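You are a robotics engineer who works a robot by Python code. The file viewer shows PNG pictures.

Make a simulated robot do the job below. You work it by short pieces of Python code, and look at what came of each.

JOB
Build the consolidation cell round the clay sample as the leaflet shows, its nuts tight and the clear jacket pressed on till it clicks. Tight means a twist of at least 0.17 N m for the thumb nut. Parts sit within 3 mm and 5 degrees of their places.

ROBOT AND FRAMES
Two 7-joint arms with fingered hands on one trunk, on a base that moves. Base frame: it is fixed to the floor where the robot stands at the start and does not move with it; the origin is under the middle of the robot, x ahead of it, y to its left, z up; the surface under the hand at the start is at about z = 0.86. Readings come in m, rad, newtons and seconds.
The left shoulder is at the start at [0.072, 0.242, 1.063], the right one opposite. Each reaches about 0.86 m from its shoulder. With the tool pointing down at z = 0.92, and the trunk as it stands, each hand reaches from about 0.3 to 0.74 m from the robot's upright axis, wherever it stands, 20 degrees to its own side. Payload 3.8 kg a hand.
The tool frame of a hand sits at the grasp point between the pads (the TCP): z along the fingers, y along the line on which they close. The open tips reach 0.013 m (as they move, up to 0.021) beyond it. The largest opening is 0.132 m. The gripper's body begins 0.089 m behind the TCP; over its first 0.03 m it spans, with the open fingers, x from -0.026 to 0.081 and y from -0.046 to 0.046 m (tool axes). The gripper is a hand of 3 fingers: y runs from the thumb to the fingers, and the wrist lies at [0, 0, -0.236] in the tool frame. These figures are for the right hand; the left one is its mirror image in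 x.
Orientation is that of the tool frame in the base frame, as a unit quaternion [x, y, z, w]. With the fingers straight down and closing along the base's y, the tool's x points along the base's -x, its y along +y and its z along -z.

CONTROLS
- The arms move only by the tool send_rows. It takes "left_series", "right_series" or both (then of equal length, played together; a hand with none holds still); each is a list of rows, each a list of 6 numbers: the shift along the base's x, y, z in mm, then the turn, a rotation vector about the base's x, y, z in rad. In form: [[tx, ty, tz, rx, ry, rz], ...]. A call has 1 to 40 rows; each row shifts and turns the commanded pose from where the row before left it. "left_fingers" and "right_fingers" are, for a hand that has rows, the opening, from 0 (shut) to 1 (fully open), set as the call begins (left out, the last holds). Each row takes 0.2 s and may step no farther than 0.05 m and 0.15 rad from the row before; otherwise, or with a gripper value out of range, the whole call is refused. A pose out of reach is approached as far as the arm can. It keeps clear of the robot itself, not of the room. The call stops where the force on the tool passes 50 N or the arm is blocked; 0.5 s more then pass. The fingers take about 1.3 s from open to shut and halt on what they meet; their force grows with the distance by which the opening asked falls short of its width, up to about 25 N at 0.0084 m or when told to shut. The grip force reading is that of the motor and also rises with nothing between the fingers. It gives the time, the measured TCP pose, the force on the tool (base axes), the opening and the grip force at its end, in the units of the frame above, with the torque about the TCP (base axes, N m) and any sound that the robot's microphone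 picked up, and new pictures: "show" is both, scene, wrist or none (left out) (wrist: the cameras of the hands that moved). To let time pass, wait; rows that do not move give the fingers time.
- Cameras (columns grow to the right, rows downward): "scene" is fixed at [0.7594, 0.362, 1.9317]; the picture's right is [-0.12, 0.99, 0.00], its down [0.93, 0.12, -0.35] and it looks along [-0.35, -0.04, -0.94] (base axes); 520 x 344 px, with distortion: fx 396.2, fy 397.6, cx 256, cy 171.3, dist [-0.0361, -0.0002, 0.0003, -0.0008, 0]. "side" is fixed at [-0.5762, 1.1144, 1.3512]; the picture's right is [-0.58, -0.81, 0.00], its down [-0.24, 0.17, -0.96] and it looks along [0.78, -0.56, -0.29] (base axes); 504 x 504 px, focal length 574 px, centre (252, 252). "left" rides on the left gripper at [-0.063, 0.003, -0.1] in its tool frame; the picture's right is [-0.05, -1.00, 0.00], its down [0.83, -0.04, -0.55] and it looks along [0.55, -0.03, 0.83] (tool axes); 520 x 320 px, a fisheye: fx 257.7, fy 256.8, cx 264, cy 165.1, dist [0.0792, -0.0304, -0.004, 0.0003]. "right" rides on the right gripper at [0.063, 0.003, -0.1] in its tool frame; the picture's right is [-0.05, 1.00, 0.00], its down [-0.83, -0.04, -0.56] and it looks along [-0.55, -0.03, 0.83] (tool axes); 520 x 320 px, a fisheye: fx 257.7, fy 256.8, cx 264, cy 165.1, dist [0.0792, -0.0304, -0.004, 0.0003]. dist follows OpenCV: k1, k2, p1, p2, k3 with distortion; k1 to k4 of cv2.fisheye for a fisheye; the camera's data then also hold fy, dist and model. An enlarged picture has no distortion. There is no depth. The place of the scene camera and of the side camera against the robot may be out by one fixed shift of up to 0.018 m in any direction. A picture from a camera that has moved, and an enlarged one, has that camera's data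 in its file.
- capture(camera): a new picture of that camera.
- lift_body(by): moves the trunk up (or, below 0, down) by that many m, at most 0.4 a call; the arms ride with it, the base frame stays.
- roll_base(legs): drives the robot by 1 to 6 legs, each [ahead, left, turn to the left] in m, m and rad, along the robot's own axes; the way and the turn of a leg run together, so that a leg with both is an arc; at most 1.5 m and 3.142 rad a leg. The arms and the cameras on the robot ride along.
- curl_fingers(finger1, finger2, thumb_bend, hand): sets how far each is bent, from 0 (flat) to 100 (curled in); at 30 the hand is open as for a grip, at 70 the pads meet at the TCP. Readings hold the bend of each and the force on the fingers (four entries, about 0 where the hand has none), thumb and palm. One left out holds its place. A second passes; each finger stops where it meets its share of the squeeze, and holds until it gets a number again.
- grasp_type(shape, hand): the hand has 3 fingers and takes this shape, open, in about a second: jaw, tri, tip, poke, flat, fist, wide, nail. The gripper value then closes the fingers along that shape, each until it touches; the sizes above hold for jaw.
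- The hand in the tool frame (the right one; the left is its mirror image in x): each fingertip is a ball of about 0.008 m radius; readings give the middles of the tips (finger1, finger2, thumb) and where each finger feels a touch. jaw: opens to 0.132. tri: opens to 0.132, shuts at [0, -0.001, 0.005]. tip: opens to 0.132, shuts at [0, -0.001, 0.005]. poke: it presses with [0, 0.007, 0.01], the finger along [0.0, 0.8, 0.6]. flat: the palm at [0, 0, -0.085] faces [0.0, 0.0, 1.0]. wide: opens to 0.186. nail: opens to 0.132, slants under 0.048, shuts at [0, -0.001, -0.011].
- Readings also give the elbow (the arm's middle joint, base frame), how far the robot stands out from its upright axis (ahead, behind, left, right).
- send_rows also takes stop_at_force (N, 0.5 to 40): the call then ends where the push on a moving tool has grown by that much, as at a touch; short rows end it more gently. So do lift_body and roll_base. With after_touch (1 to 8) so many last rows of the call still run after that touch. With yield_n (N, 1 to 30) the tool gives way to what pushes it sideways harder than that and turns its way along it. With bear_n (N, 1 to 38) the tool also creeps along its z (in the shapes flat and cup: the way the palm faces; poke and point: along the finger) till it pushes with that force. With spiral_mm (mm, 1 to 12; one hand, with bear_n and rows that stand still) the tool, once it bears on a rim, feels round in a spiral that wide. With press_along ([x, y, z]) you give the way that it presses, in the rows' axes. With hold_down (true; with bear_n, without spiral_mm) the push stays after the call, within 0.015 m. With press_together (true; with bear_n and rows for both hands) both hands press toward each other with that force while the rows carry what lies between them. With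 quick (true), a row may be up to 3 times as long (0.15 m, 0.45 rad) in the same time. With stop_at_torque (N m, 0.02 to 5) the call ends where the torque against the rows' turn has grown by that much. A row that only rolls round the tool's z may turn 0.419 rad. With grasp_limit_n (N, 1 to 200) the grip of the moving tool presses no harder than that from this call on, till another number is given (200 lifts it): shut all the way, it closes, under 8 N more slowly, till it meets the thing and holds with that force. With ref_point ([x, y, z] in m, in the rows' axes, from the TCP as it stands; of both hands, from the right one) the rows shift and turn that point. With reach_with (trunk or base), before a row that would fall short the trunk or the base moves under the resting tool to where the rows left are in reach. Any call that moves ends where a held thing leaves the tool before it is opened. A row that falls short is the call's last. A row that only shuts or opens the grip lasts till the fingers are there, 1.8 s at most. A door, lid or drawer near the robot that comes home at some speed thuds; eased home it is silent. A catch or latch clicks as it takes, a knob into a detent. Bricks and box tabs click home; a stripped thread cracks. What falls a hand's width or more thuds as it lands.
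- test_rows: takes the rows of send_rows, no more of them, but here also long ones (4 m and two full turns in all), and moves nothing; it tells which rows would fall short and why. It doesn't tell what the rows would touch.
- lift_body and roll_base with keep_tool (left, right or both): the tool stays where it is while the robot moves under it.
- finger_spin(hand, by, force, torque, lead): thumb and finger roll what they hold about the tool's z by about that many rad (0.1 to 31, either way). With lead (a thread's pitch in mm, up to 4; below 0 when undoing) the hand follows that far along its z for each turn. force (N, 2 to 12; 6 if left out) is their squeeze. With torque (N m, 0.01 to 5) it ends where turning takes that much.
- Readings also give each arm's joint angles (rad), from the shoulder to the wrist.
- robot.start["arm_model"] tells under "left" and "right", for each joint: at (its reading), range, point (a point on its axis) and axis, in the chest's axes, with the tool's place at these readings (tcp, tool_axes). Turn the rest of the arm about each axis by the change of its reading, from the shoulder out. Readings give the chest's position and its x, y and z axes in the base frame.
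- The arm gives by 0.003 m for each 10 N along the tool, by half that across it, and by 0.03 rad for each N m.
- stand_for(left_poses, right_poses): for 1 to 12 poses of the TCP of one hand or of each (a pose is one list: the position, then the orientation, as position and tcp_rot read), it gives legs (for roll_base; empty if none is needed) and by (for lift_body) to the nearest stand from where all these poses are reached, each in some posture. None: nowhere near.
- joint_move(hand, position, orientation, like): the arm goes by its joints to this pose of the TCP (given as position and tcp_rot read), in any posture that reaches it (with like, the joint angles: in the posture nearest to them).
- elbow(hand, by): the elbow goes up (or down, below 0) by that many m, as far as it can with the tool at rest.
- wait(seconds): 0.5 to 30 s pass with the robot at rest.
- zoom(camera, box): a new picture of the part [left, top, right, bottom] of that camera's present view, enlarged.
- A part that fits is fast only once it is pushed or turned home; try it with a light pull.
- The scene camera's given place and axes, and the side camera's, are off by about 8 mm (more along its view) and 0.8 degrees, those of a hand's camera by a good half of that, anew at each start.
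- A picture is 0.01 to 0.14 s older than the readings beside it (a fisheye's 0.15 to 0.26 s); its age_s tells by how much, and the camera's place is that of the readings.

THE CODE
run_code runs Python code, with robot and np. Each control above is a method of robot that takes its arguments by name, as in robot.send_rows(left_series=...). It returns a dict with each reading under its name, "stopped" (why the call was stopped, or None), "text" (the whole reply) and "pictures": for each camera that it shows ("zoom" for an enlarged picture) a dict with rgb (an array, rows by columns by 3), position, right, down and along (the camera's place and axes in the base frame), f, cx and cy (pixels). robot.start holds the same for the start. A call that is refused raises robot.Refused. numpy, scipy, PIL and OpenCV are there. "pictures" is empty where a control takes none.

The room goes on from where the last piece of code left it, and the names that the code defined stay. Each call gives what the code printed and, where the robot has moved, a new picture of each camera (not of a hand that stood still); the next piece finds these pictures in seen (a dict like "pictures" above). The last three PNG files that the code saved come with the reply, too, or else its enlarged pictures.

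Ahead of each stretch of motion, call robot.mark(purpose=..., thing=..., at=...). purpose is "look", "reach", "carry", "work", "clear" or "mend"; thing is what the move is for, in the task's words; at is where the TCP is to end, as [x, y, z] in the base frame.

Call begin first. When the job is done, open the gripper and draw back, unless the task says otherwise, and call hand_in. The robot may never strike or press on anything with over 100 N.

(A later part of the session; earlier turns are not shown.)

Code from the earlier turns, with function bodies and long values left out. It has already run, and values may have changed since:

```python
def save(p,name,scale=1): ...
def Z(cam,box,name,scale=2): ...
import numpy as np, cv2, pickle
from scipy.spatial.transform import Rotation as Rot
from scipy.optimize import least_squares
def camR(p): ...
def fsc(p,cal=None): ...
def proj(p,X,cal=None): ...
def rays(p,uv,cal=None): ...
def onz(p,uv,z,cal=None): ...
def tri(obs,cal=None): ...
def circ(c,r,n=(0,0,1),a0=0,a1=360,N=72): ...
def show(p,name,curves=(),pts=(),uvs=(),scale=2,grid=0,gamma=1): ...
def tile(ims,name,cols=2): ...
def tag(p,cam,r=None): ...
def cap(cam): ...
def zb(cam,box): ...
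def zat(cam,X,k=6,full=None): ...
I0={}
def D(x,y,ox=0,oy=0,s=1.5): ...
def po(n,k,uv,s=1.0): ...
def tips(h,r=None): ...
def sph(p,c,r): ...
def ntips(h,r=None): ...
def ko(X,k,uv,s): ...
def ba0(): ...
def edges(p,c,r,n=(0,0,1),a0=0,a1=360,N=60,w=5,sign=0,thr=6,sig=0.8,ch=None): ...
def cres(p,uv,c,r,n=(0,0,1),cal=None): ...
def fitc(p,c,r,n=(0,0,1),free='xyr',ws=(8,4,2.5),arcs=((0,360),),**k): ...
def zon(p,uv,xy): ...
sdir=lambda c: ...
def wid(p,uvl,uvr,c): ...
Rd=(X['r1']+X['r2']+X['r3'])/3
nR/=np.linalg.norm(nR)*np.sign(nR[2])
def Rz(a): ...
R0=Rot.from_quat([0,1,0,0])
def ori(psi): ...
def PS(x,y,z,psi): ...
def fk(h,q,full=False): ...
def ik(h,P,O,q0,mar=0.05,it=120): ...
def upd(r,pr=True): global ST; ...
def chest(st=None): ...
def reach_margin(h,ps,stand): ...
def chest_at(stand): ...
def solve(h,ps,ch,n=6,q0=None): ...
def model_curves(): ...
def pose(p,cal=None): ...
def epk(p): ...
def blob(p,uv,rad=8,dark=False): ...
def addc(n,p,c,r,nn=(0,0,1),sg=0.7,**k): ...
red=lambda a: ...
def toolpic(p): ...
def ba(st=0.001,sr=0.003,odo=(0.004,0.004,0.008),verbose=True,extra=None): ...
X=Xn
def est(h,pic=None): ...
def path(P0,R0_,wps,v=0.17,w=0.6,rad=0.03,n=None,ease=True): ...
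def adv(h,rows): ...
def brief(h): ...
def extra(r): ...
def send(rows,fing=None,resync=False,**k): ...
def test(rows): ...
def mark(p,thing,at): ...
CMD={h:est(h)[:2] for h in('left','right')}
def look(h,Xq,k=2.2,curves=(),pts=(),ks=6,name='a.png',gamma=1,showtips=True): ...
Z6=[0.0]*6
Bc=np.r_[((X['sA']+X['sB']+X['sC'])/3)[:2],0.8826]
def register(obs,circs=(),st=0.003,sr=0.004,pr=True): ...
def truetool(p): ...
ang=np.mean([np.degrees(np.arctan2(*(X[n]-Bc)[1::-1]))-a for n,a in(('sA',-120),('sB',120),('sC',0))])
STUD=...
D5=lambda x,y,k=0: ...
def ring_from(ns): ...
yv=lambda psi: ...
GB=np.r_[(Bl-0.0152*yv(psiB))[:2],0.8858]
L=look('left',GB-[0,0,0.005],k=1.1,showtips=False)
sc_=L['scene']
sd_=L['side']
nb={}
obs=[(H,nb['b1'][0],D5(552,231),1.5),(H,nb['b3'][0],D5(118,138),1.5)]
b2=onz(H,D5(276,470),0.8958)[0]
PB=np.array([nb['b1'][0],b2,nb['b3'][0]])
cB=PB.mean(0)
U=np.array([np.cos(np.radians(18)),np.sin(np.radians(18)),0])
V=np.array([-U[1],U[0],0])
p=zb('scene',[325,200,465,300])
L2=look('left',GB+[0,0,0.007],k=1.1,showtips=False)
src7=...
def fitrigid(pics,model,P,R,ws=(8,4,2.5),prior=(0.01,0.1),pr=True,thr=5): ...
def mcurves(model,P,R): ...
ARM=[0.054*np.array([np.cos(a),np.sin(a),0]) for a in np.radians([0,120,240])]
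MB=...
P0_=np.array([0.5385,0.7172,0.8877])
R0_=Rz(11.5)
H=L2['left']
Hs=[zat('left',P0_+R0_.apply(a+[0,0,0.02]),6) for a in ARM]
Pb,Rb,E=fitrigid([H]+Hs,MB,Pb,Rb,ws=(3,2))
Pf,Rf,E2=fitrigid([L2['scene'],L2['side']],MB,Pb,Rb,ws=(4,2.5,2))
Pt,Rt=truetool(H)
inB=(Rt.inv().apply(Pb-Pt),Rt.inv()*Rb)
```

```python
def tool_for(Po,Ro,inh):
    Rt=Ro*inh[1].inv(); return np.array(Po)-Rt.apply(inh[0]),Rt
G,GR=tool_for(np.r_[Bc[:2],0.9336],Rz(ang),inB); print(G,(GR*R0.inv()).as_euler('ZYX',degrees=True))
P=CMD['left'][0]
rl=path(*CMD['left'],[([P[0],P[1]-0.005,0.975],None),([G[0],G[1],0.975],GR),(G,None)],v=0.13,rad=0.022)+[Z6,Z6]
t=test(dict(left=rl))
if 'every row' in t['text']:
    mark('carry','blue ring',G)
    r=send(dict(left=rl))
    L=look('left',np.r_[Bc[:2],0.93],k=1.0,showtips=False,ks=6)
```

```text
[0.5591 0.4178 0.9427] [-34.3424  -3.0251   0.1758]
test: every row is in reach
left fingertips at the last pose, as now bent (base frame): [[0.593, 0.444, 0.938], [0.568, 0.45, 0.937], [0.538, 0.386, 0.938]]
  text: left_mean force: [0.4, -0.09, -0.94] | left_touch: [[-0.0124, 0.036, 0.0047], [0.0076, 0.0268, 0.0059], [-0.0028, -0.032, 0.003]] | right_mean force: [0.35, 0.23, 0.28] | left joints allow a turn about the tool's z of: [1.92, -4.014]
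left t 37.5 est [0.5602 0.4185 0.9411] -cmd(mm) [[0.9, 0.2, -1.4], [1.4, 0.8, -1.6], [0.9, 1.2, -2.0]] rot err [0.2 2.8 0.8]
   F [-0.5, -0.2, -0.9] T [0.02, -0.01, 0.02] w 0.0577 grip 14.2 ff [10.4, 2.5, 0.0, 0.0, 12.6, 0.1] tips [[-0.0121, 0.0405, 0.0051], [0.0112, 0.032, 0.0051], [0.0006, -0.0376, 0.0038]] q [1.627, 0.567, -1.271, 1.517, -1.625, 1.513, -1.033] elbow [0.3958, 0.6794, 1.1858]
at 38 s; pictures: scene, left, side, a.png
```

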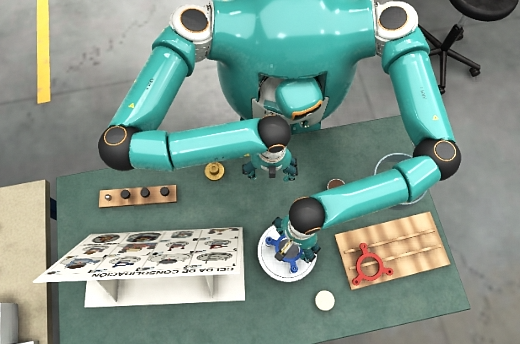

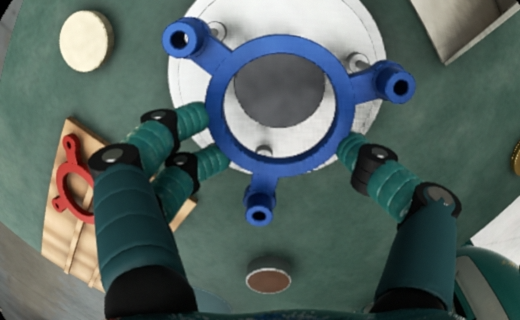

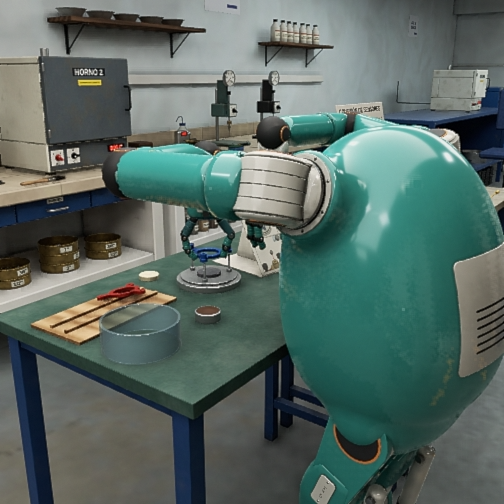

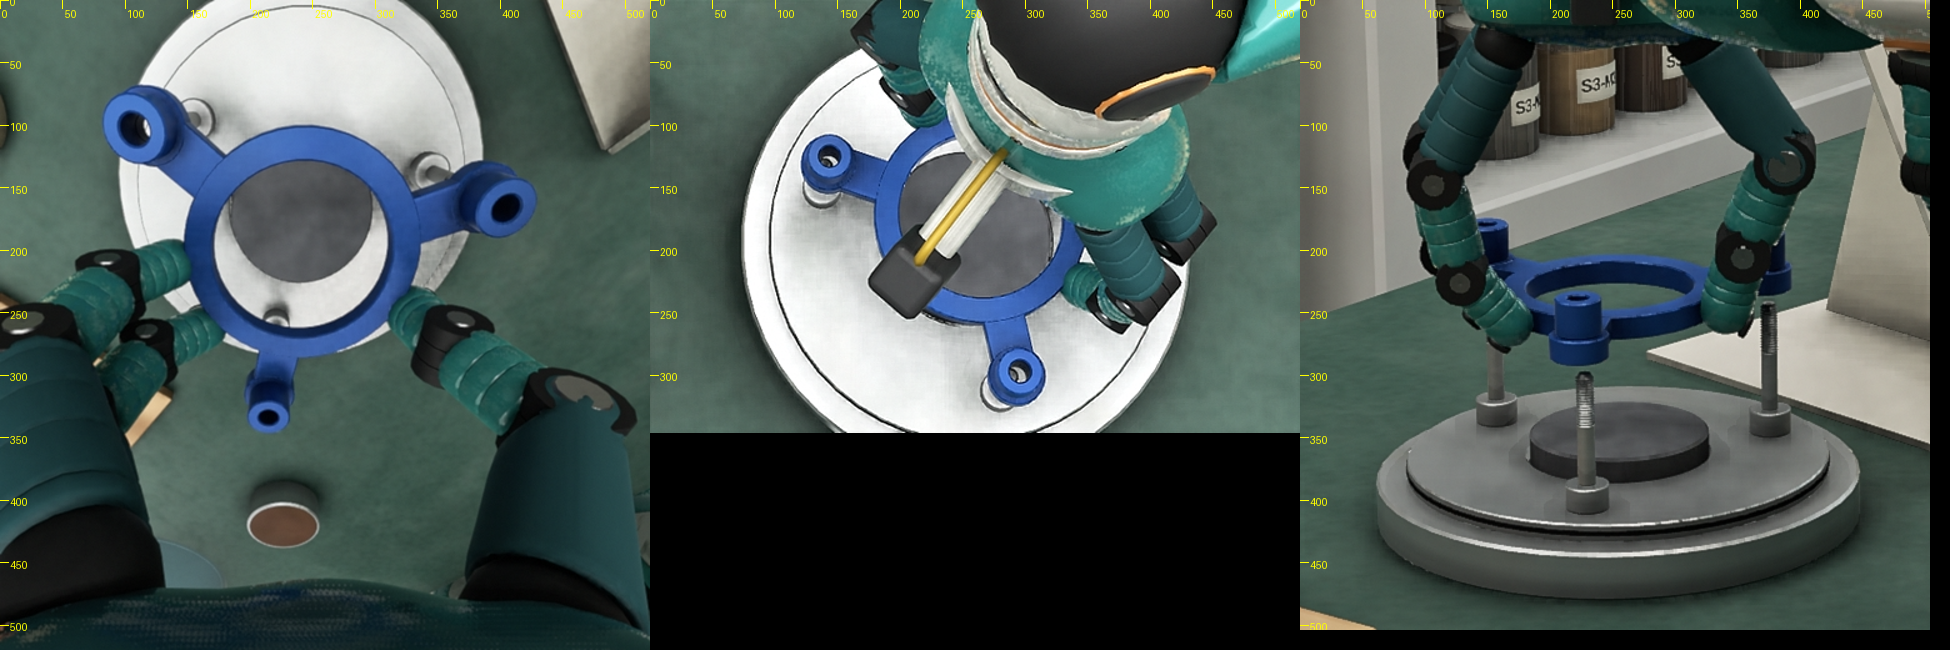

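```python
H=L['left']; Pt,Rt=truetool(H); P0_=Pt+Rt.apply(inB[0]); R0_=Rt*inB[1]
Hs=[zat('left',P0_+R0_.apply(a+[0,0,0.02]),6) for a in ARM]
Pb,Rb,E=fitrigid([H]+Hs,MB,P0_,R0_,ws=(4,2.5,2))
print('in hand',Rt.inv().apply(Pb-Pt),(R0*Rt.inv()*Rb).as_euler('ZYX',degrees=True))
sd1=zat('side',np.r_[Bc[:2],0.935],8); sc1=L['scene']
Pf,Rf,E2=fitrigid([sc1],MB,Pb,Rb,ws=(6,3,2),prior=(0.0005,0.002))
Pf,Rf,E2=fitrigid([sc1,sd1],MB,Pf,Rb,ws=(6,3,2),prior=(0.002,0.004))
print('offset',(Pf-Bc)*1000)
for a,n in zip(ARM,('sC','sB','sA')): print(n,((Pf+Rf.apply(a))-np.r_[STUD[n],0.9276])*1000)
ex=[circ(Pf+Rf.apply(a),0.0095,Rf.apply([0,0,1])) for a in ARM]
tile([show(p,None,curves=mcurves(MB,Pf,Rf)+ex,scale=1.8,pts=[np.r_[STUD[n],0.9276] for n in STUD],gamma=0.8) for p in(sc1,sd1)],'a.png',2)
```

```text
fit [0.5736 0.4097 0.9315] euler zyx [17.99  0.03  0.49] inl 353 / 388 rms 0.71
in hand [-0.0161 -0.      0.01  ] [52.3772  1.8172  2.6449]
fit [0.5743 0.4101 0.9362] euler zyx [18.01  0.05  0.5 ] inl 167 / 183 rms 0.78
fit [0.5742 0.4101 0.9365] euler zyx [18.04  0.4   0.79] inl 206 / 228 rms 0.78
offset [ 1.6198  1.6372 53.9089]
sC [1.6038 1.6823 8.5333]
sB [1.594  1.599  9.7391]
sA [1.6617 1.6303 8.4543]
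at 38 s; pictures: a.png
```

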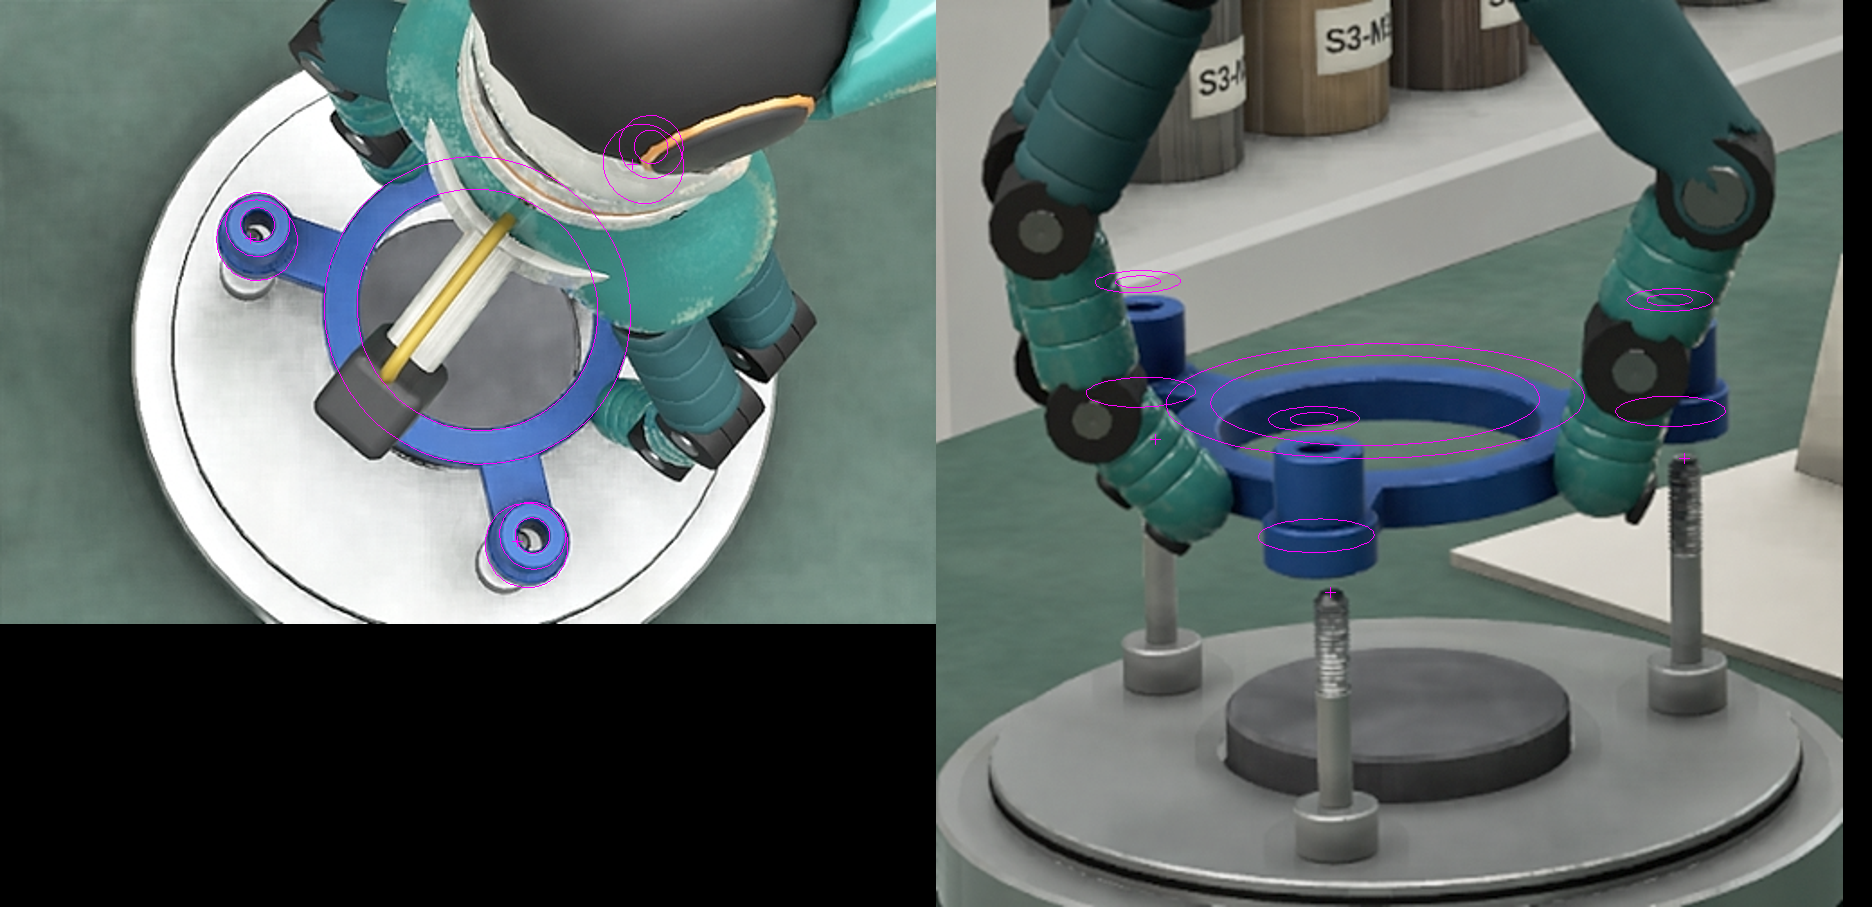

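```python
Pf,Rf,E2=fitrigid([sc1,sd1],MB,[0.5734,0.4103,0.9318],Rb,ws=(3,2,2),prior=(0.0005,0.003))
print('offset',(Pf-Bc)*1000)
for a,n in zip(ARM,('sC','sB','sA')): print(n,((Pf+Rf.apply(a))-np.r_[STUD[n],0.9276])*1000)
ex=[circ(Pf+Rf.apply(a),0.0095,Rf.apply([0,0,1])) for a in ARM]
tile([show(p,None,curves=mcurves(MB,Pf,Rf)+ex,scale=1.8,pts=[np.r_[STUD[n],0.9276] for n in STUD],gamma=0.8) for p in(sc1,sd1)],'a.png',2)
```

```text
fit [0.5735 0.4099 0.9324] euler zyx [18.19  0.59 -0.18] inl 342 / 376 rms 0.82
offset [ 0.9455  1.4422 49.8456]
sC [0.8834 1.6229 4.2873]
sB [0.8179 1.2997 4.9804]
sA [1.1353 1.4038 5.269 ]
at 38 s; pictures: a.png
```

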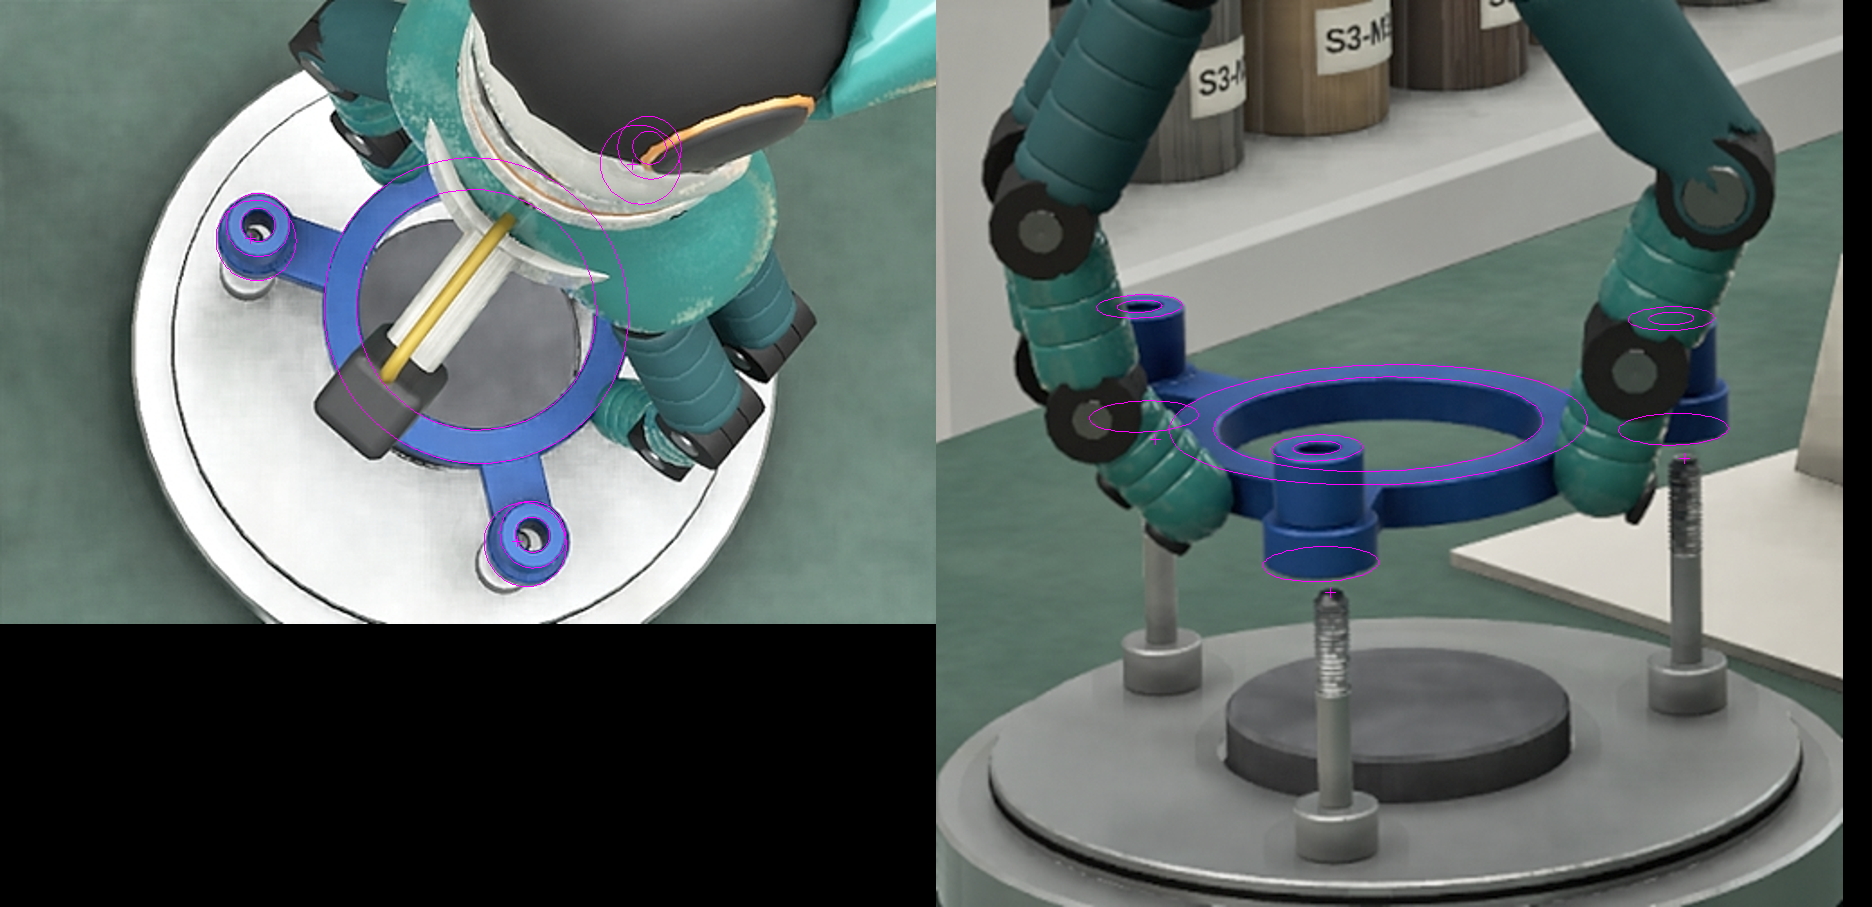

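```python
CMD['left']=(CMD['left'][0]+(Pf-np.r_[Bc[:2],0.9336]),CMD['left'][1])
rows=[[-0.95,-1.5,-1.0,0.001,-0.004,-0.002],[0,0,-1.5,0,0,0],[0,0,-2.5,0,0,0],[0,0,-3,0,0,0]]+[[0,0,-4.5,0,0,0]]*7+[[0,0,-1.8,0,0,0],[0,0,-1.2,0,0,0],Z6]
mark('carry','blue ring',adv('left',rows)[0])
r=send(dict(left=rows),stop_at_force=4)
L=look('left',np.r_[Bc[:2],0.90],k=1.0,showtips=False,ks=7,curves=mcurves(MB,np.r_[Bc[:2],0.8906],Rz(ang)))
```

```text
text: left_touch: [[-0.0118, 0.0357, 0.0057], [0.008, 0.027, 0.005], [-0.0027, -0.0324, 0.0043]] | left joints allow a turn about the tool's z of: [1.92, -4.014]
left t 40.5 est [0.5583 0.4167 0.8992] -cmd(mm) [[-1.1, -1.8, 0.6], [-0.7, -0.5, 0.1], [-0.7, -0.6, -0.3]] rot err [-0.1 -1.8  0.9]
   F [0.1, -0.3, 0.0] T [0.03, 0.05, -0.05] w 0.0577 grip 13.8 ff [10.4, 2.7, 0.0, 0.1, 12.6, 0.0] tips [[-0.0121, 0.0405, 0.0051], [0.0113, 0.0305, 0.0046], [0.0006, -0.0376, 0.0038]] q [1.567, 0.545, -1.312, 1.515, -1.689, 1.45, -1.025] elbow [0.3952, 0.6802, 1.1575]
at 41 s; pictures: scene, left, side, a.png
```

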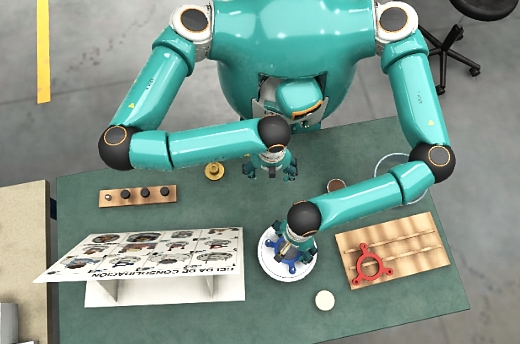

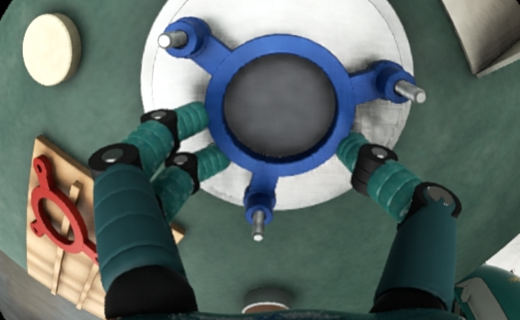

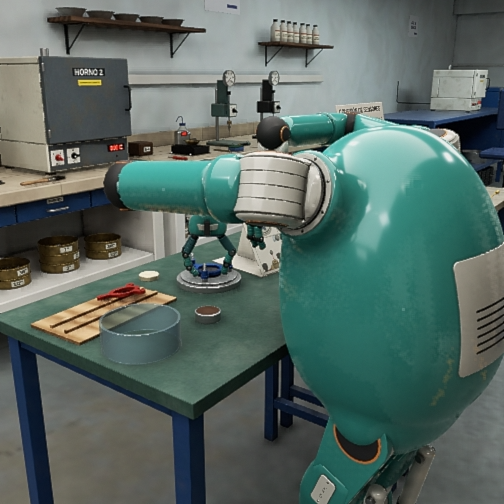

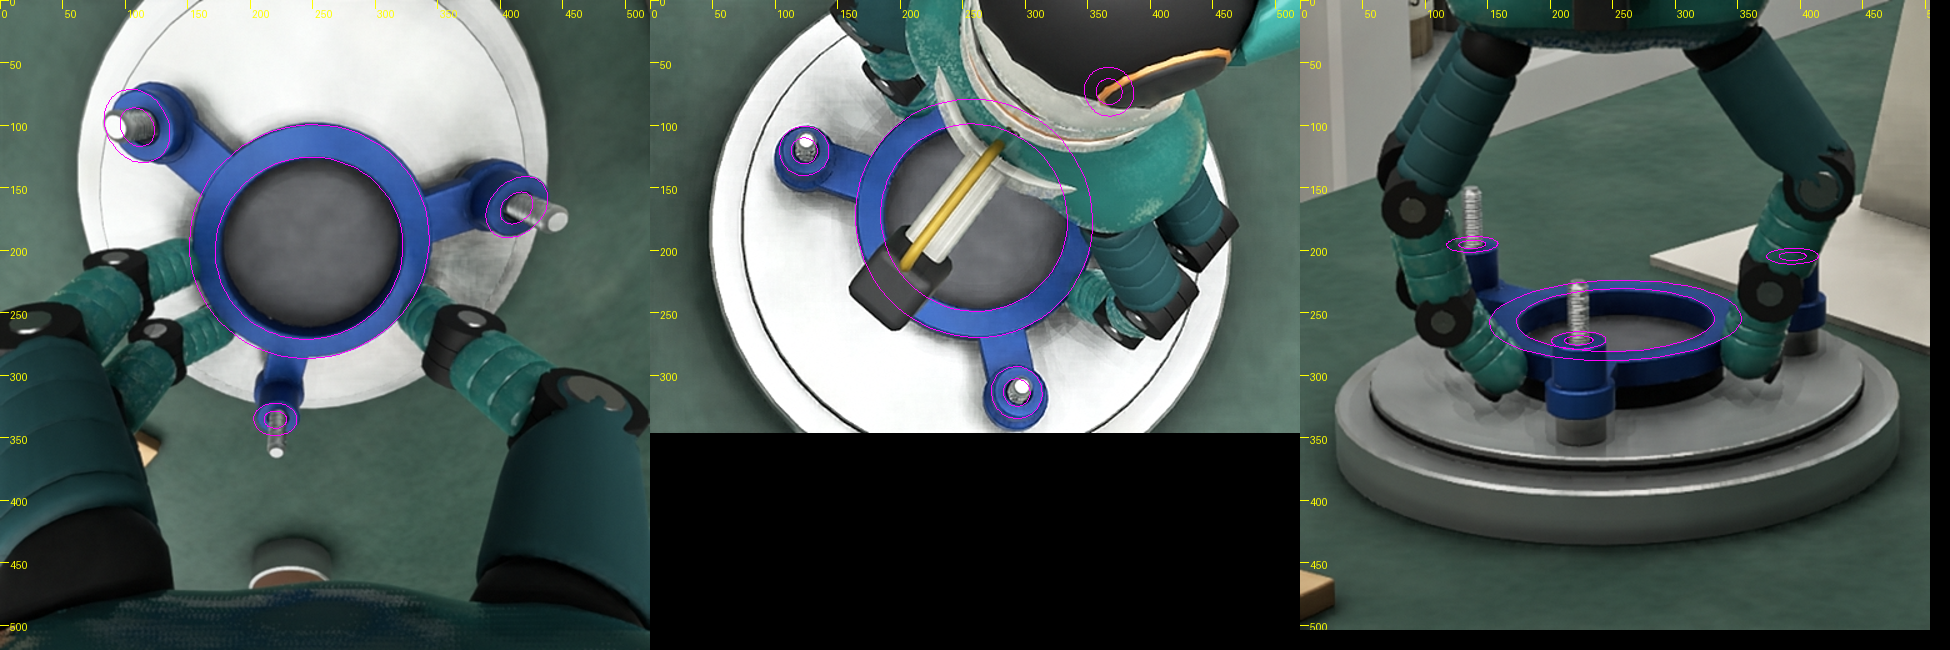

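```python
MR=[(np.array([0,0,0.008]),0.0356,{}),(np.array([0,0,0.008]),0.0257,{})]+[(a+[0,0,0.008],0.0093,{}) for a in ARM]+[(a+[0,0,0.008],0.0039,dict(sign=1)) for a in ARM]
Rd,aR=ring_from(('r1','r2','r3'))
nR=np.cross(X['r2']-X['r1'],X['r3']-X['r1']); nR/=np.linalg.norm(nR)*np.sign(nR[2])
ex=X['r3']-Rd; ex/=np.linalg.norm(ex); Rr=Rot.from_matrix(np.c_[ex,np.cross(nR,ex),nR])
sc2=zat('scene',Rd,6); sd2=zat('side',Rd,8)
tile([show(p,None,scale=1.8,grid=50,gamma=0.8) for p in(sc2,sd2)],'a.png',2)
pS=zat('scene',X['sample'],6); pS2=zat('side',X['sample'],6)
print(fitc(pS2,X['sample'],0.025,ws=(8,4,3),ch=red,sign=-1,thr=2,free='xy')[0],X['sample'])
```

```text
[0.3799 0.5296 0.8804] [0.38   0.5296 0.8804]
at 41 s; pictures: a.png
```

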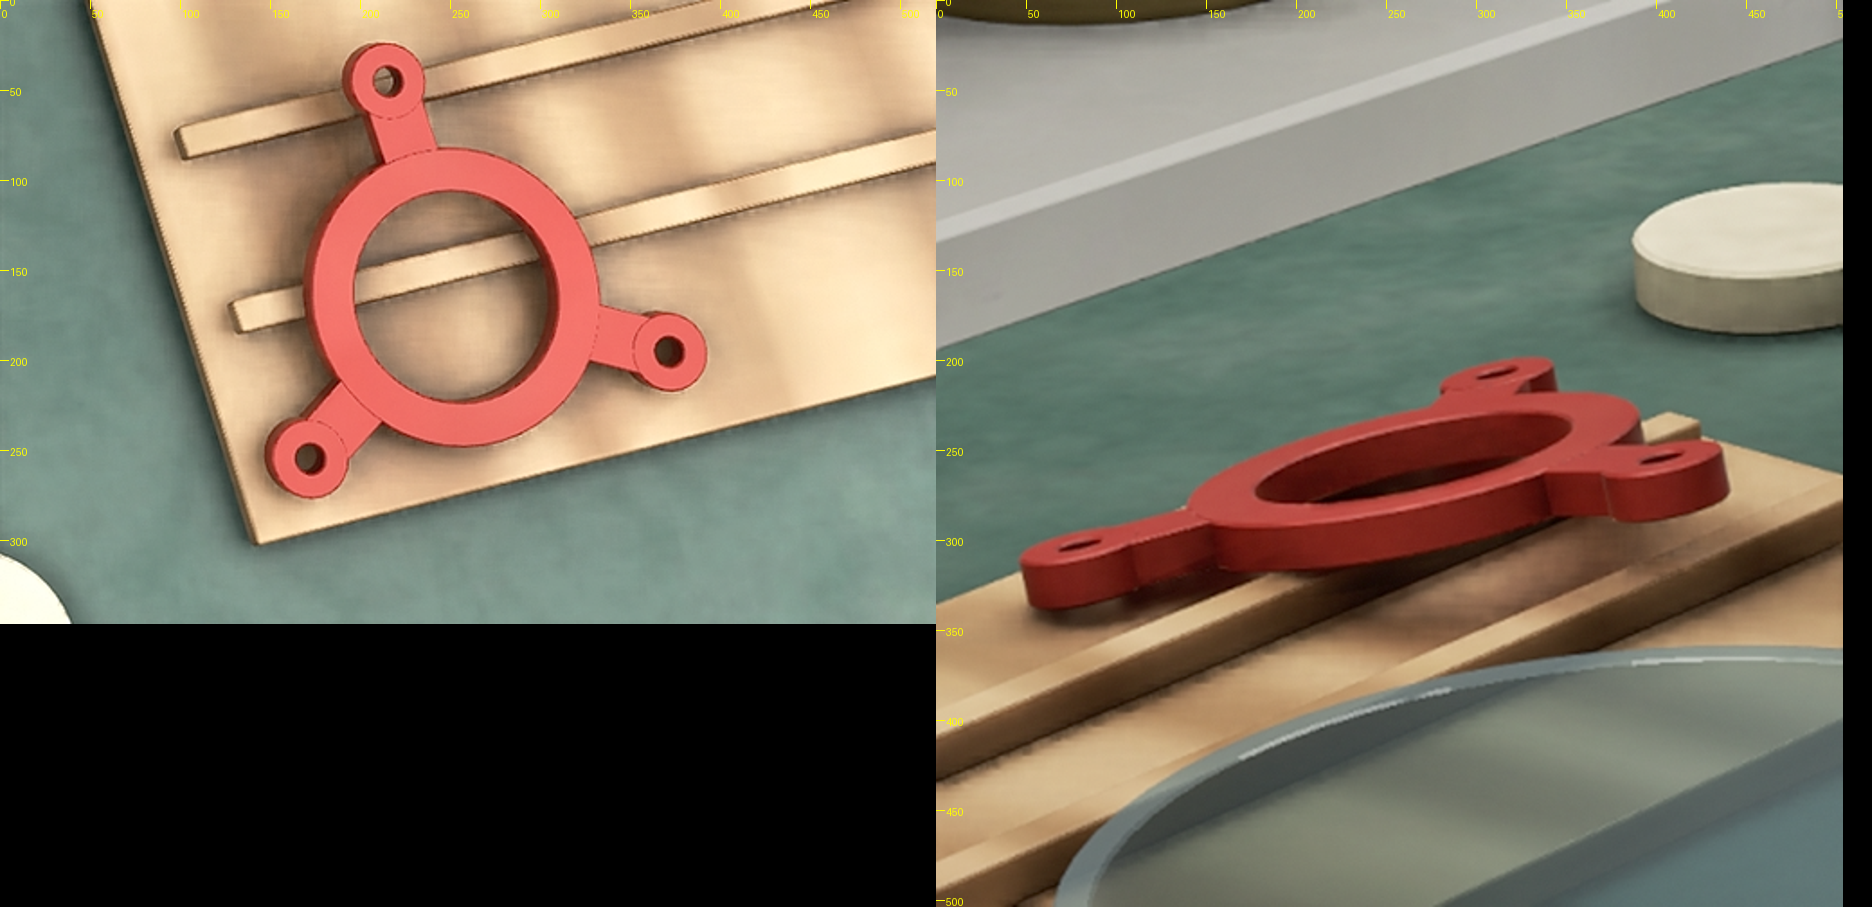

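```python
D8=lambda x,y,k=0:D(x,y,936*k,0,1.8)
rp=[tri([(sc2,D8(*a)),(sd2,D8(*b,1))]) for a,b in[((310,458),(1497,373)),((669,351),(1079,545)),((388,81),(1661,458))]]; print(rp)
RP=np.array([a[0] for a in rp]); Rd=RP.mean(0); nR=np.cross(RP[1]-RP[0],RP[2]-RP[0]); nR/=np.linalg.norm(nR)
ex=RP[0]-Rd; ex/=np.linalg.norm(ex); Rr=Rot.from_matrix(np.c_[ex,np.cross(nR,ex),nR])
Pr,Rr,E=fitrigid([sc2,sd2],MR,Rd-0.008*nR,Rr,ws=(3,2,2),prior=(0.001,0.01)); nR=Rr.apply([0,0,1]); print(Pr,nR,np.degrees(np.arccos(nR[2])))
# board and rails
cor=tri([(zb('scene',[325,200,465,300]),(0,0)),(sd2,(0,0))]) if False else None
e2=tri([(sc2,D8(238,316)),(sd2,D8(1685,418,1))]); print('rail2 end',e2)
ra=onz(sc2,[D8(238,316),D8(930,145)],0.8757); rb=onz(sc2,[D8(184,142),D8(760,8)],0.8757); print(ra,rb)
print('rail w',np.linalg.norm(np.diff(onz(sc2,[D8(700,186),D8(707,217)],0.8757),axis=0)))
vr=(ra[1]-ra[0])/np.linalg.norm(ra[1]-ra[0]); ur=np.array([vr[1],-vr[0],0]); print(np.degrees(np.arctan2(ur[1],ur[0])),(ra[0]-Pr)@ur,(rb[0]-Pr)@ur,(ra[0]-Pr)@vr)
print('lowest points',[ (Pr+Rr.apply(a))[2]-0.0093*np.hypot(*nR[:2]) for a in ARM],Pr[2]-0.0356*np.hypot(*nR[:2]))
print('board corner',onz(sc2,D8(258,544),0.8686),(onz(sc2,D8(258,544),0.8686)[0]-Pr)@np.c_[ur,vr])
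print('board z',tri([(I0['blue','side'],D(1051,663,756)),(I0['blue','scene'],D(1423,0,780))]) if False else '', zon(I0['blue','side'],D(1051,663,756),onz(I0['blue','side'],D(1051,692,756),0.8606)[0]))
tile([show(p,None,curves=mcurves(MR,Pr,Rr)+[circ(Pr,0.0356,nR)],scale=1.8,gamma=0.8) for p in(sc2,sd2)],'a.png',2)
```

```text
[(array([0.6304, 0.5948, 0.8778]), [0.08, 0.08]), (array([0.5941, 0.6813, 0.8784]), [0.0, 0.0]), (array([0.5392, 0.6073, 0.8938]), [0.09, 0.09])]
fit [0.5866 0.6273 0.8755] euler zyx [-37.65   5.88  -9.52] inl 474 / 513 rms 0.68
[0.5866 0.6273 0.8755] [0.1811 0.0693 0.981 ] 11.179734816576014
rail2 end (array([0.5982, 0.5764, 0.8757]), [0.18, 0.18])
[[0.5982 0.5765 0.8757]
 [0.535  0.7465 0.8757]] [[0.557  0.5614 0.8757]
 [0.5055 0.7045 0.8757]]
rail w 0.007683375976825917
20.401044440767684 -0.006773105552451766 -0.05067536986915218 -0.05161077769368465
lowest points [np.float64(0.8681251485479514), np.float64(0.8687271463699227), np.float64(0.8841223695355777)] 0.8685589833653878
board corner [[0.6513 0.5851 0.8686]] [ 0.0459 -0.0621]
board z  (np.float64(0.8673), -0.0006)
at 41 s; pictures: a.png
```

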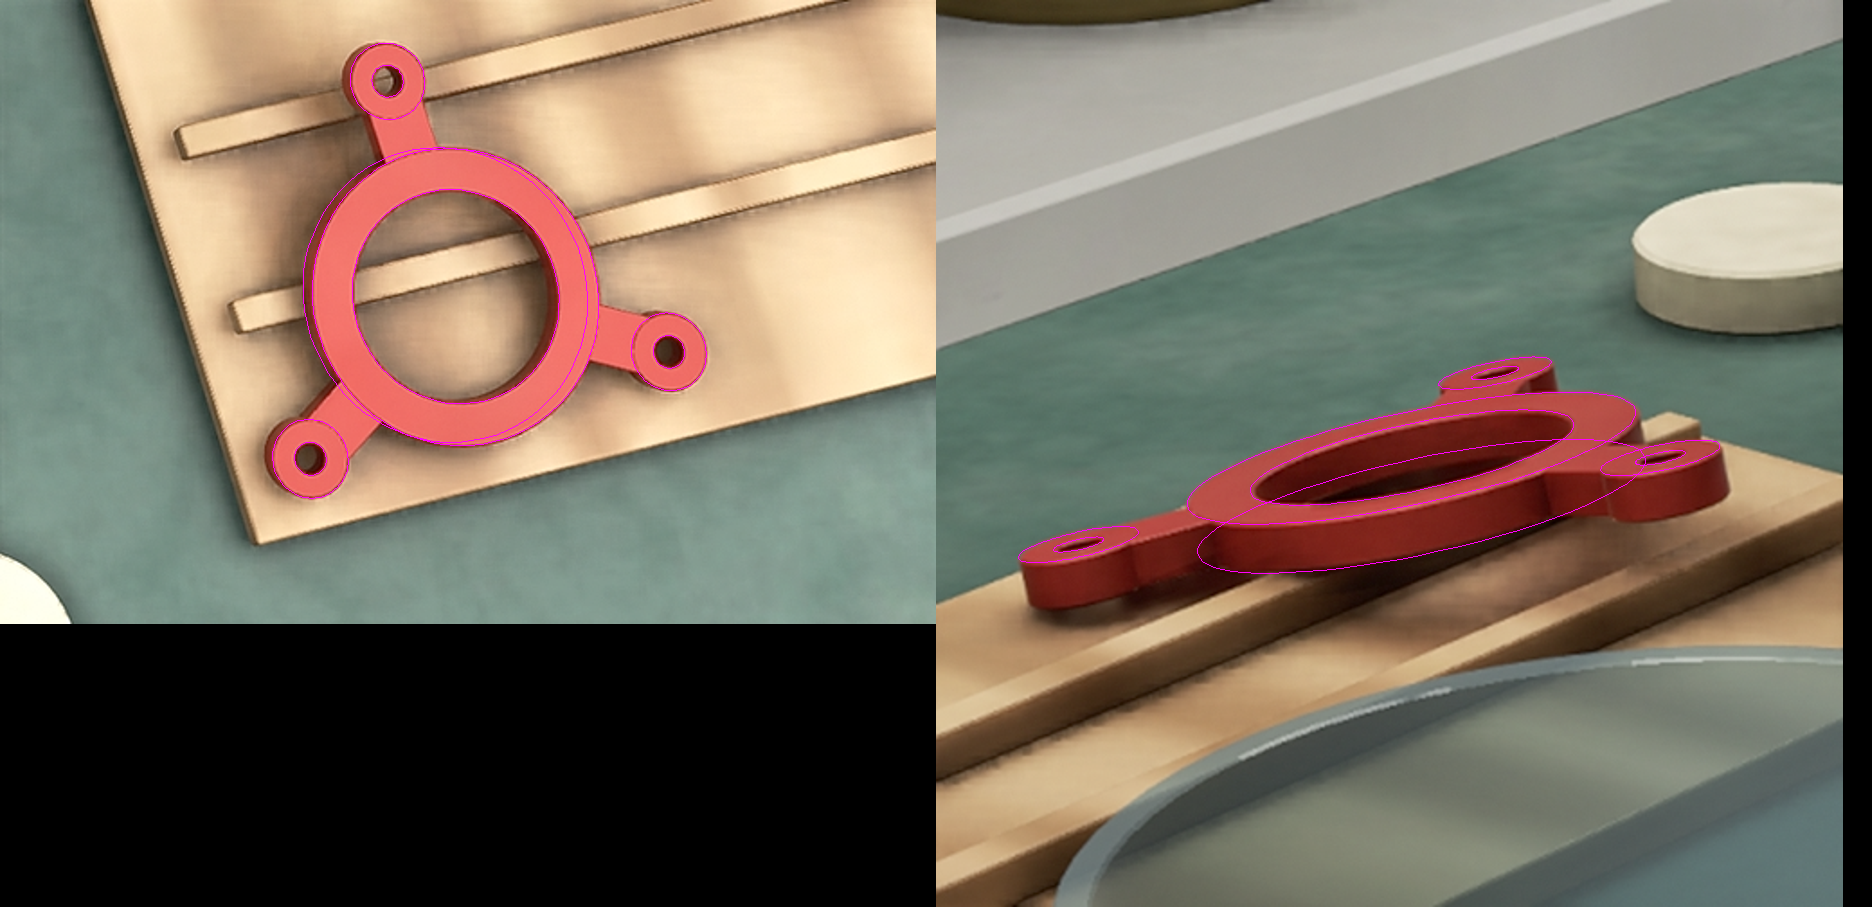

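```python
def box_d(p,lo,hi):
    d=np.maximum(np.maximum(lo-p,p-hi),0); return np.linalg.norm(d) if d.any() else -np.min(np.minimum(p-lo,hi-p))
def clear(th,dx,h,pitch=0,extra_open=(0,0.003,0.006),verbose=False):
    # th: finger direction in the ring frame; tool z = -ring z
    Rt=Rr*Rz(th-90)*R0*Rot.from_euler('x',pitch,degrees=True)
    rc=0.0356+0.006; yf=[np.sqrt(rc**2-(x-dx)**2) for x in(-0.012,0.012)]; yt=-np.sqrt(rc**2-dx**2); y0=-(np.mean(yf)+yt)/2
    Pt=Pr+Rr.apply([0,0,h])-Rt.apply([dx,y0,0.0052]); out={}
    for o in extra_open:
        for nm,c,nl in[('f1',[-0.012,yf[0]+y0+o,0.0055],[0.001,0.0095]),('f2',[0.012,yf[1]+y0+o,0.0055],[0.001,0.0095]),('th',[0,yt+y0-o,0.0042],[-0.005,0.008])]:
            els=[(np.array(c),0.0075)]+[(np.array(c)+[s,nl[0],nl[1]],0.0003) for s in(-0.004,0,0.004)]
            for q,rad in els:
                w=Pt+Rt.apply(q); b=np.array([(w-Pr)@ur,(w-Pr)@vr,w[2]]); l=Rr.inv().apply(w-Pr)
                ds=dict(board=w[2]-0.868,rail2=box_d(b,np.array([-0.0106,-0.052,0.86]),np.array([-0.003,0.2,0.8757])),rail1=box_d(b,np.array([-0.0545,-0.052,0.86]),np.array([-0.0469,0.2,0.8757])))
                if rad>0.001:
                    da=[]
                    for k in range(3):
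                        m=Rz(-120*k).apply(l); da+=[box_d(m,np.array([0.03,-0.007,-0.01]),np.array([0.054,0.007,0.02])),np.hypot(m[0]-0.054,m[1])-0.0095]
                    ds['arm']=min(da)
                for k,v in ds.items(): out[nm,k]=min(out.get((nm,k),1),v-rad)
    return out,Pt,Rt
res=[]
for th0 in(38,82,158,202,278,322):
    best=None
    for th in np.arange(th0-10,th0+10.1,2):
        for dx in np.arange(-0.008,0.0081,0.002):
            for h in(0.0045,0.0055):
                o,_,_=clear(th,dx,h,extra_open=(0,0.005)); m=min(o.values())
                if best is None or m>best[0]: best=(m,th,dx,h,sorted(o.items(),key=lambda kv:kv[1])[:5])
    print(round(best[0]*1000,1),best[1:4],'world dir',round(best[1]-37.65),[(k,round(v*1000,1)) for k,v in best[4]])
```

```text
-6.1 (np.float64(46.0), np.float64(-0.008), 0.0055) world dir 8 [(('f2', 'board'), np.float64(-6.1)), (('f1', 'board'), np.float64(-6.0)), (('th', 'arm'), np.float64(3.1)), (('th', 'rail1'), np.float64(7.1)), (('f1', 'arm'), np.float64(12.5))]
-6.2 (np.float64(72.0), np.float64(0.008), 0.0055) world dir 34 [(('f1', 'board'), np.float64(-6.2)), (('f2', 'board'), np.float64(-6.0)), (('th', 'arm'), np.float64(1.8)), (('th', 'rail1'), np.float64(7.1)), (('f2', 'arm'), np.float64(13.6))]
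0.8 (np.float64(156.0), np.float64(-0.002), 0.0055) world dir 118 [(('f1', 'rail2'), np.float64(0.8)), (('f1', 'arm'), np.float64(1.1)), (('f1', 'board'), np.float64(1.4)), (('th', 'rail2'), np.float64(2.4)), (('th', 'board'), np.float64(3.9))]
-2.3 (np.float64(192.0), np.float64(0.004), 0.0055) world dir 154 [(('th', 'board'), np.float64(-2.3)), (('th', 'arm'), np.float64(-2.0)), (('f1', 'rail2'), np.float64(1.1)), (('f1', 'board'), np.float64(5.4)), (('f2', 'rail1'), np.float64(6.2))]
-2.0 (np.float64(288.0), np.float64(-0.004), 0.0055) world dir 250 [(('th', 'arm'), np.float64(-2.0)), (('th', 'board'), np.float64(-1.9)), (('f2', 'rail2'), np.float64(-0.6)), (('f2', 'board'), np.float64(4.9)), (('f1', 'rail1'), np.float64(8.1))]
1.4 (np.float64(320.0), np.float64(0.002), 0.0055) world dir 282 [(('f2', 'board'), np.float64(1.4)), (('f2', 'rail2'), np.float64(1.4)), (('th', 'arm'), np.float64(1.6)), (('th', 'rail2'), np.float64(1.9)), (('f1', 'rail2'), np.float64(3.6))]
at 41 s; pictures: none, as the robot has not moved
```

```python
o,GRd,RRd=clear(156,-0.002,0.0055); print(GRd,(RRd*R0.inv()).as_euler('ZYX',degrees=True))
Sm=X['sample']; GS=np.r_[Sm[:2]-0.001*yv(10)[:2],0.8815]
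mark('clear','blue ring',CMD['left'][0])
r=send(dict(left=[Z6]),dict(left=0.57))
P=CMD['left'][0]
HR=GRd+0.028*nR
rl=path(*CMD['left'],[([P[0],P[1],0.965],None),([P[0]+0.01,P[1]+0.07,0.975],ori(-15)),(GRd+0.075*nR,RRd),(HR,None)],v=0.13,rad=0.02,w=0.65)+[Z6,Z6]
rr=path(*CMD['right'],[([GS[0]+0.003,GS[1]-0.015,0.965],None),(GS+[0,0,0.03],None)],v=0.15)+[Z6,Z6]
rr=[Z6]*(len(rl)-len(rr))+rr
t=test(dict(left=rl,right=rr)); print(len(rl))
if 'every row' in t['text']:
    mark('reach','clay sample in its ring',GS+[0,0,0.03])
    r=send(dict(left=rl,right=rr),dict(left=0.585,right=0.50))
    L=look('right',Sm,k=1.5,curves=[circ(Sm,0.025)])
    L2=look('left',Pr,k=1.2,curves=mcurves(MR,Pr,Rr),name='b.png')
```

```text
[0.5872 0.6263 0.8863] [28.9879 11.0722  1.5565]
  text: left_mean force: [0.09, 0.05, 0.02] | right_mean force: [0.1, -0.09, 0.28] | left joints allow a turn about the tool's z of: [1.92, -4.014]
left t 41.7 est [0.5581 0.4168 0.8995] -cmd(mm) [[-1.1, -1.8, 0.9], [-1.0, -0.4, 0.2], [-0.8, -0.6, 0.0]] rot err [-0.4 -2.9  0.9]
   F [-0.2, 0.6, -1.3] T [0.01, 0.0, -0.01] w 0.0749 grip 0.0 ff [0.0, 0.0, 0.1, 0.0, 0.0, 0.0] tips [[-0.0119, 0.0462, 0.0052], [0.0118, 0.0448, 0.0054], [0.0002, -0.0469, 0.0041]] q [1.567, 0.546, -1.312, 1.517, -1.689, 1.45, -1.023] elbow [0.3952, 0.6802, 1.1575]
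test: every row is in reach
left fingertips at the last pose, as now bent (base frame): [[0.579, 0.672, 0.908], [0.559, 0.66, 0.913], [0.614, 0.585, 0.909]]
right fingertips at the last pose, as now bent (base frame): [[0.359, 0.567, 0.905], [0.383, 0.571, 0.906], [0.386, 0.487, 0.907]]
18
  text: left_mean force: [0.08, 0.16, 0.17] | right_mean force: [0.12, -0.11, -0.19] | left joints allow a turn about the tool's z of: [2.443, -3.491] | right joints allow a turn about the tool's z of: [2.793, -3.142]
left t 45.4 est [0.5917 0.6269 0.9138] -cmd(mm) [[0.3, -1.6, 0.5], [-0.5, -1.1, -0.0], [-1.5, -1.3, -0.5]] rot err [-1.5  2.5 -0.2]
   F [-0.4, 0.1, 0.2] T [0.02, 0.01, 0.0] w 0.0764 grip 0.1 ff [0.0, 0.1, 0.0, 0.1, 0.1, 0.0] tips [[-0.0118, 0.0467, 0.0047], [0.0121, 0.0461, 0.005], [0.0002, -0.0469, 0.0041]] q [1.496, 0.806, -1.257, 1.148, -1.449, 1.621, -0.564] elbow [0.3617, 0.7604, 1.1713]
right t 45.4 est [0.3786 0.5289 0.9106] -cmd(mm) [[-2.2, -0.1, -1.3], [-0.9, 0.5, -1.0], [-1.5, 0.4, -0.2]] rot err [-2.  -0.8 -1.1]
   F [0.3, -0.5, 0.3] T [-0.02, -0.04, -0.04] w 0.0663 grip 0.0 ff [0.0, 0.0, 0.1, 0.0, 0.1, 0.0] tips [[0.012, 0.0422, 0.0059], [-0.011, 0.0405, 0.0049], [0.0002, -0.0419, 0.0041]] q [1.712, 0.19, -1.367, 1.632, 1.511, -1.489, 0.183] elbow [0.4551, 0.2422, 1.1717]
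at 45 s; pictures: scene, right, left, side, a.png, b.png
```

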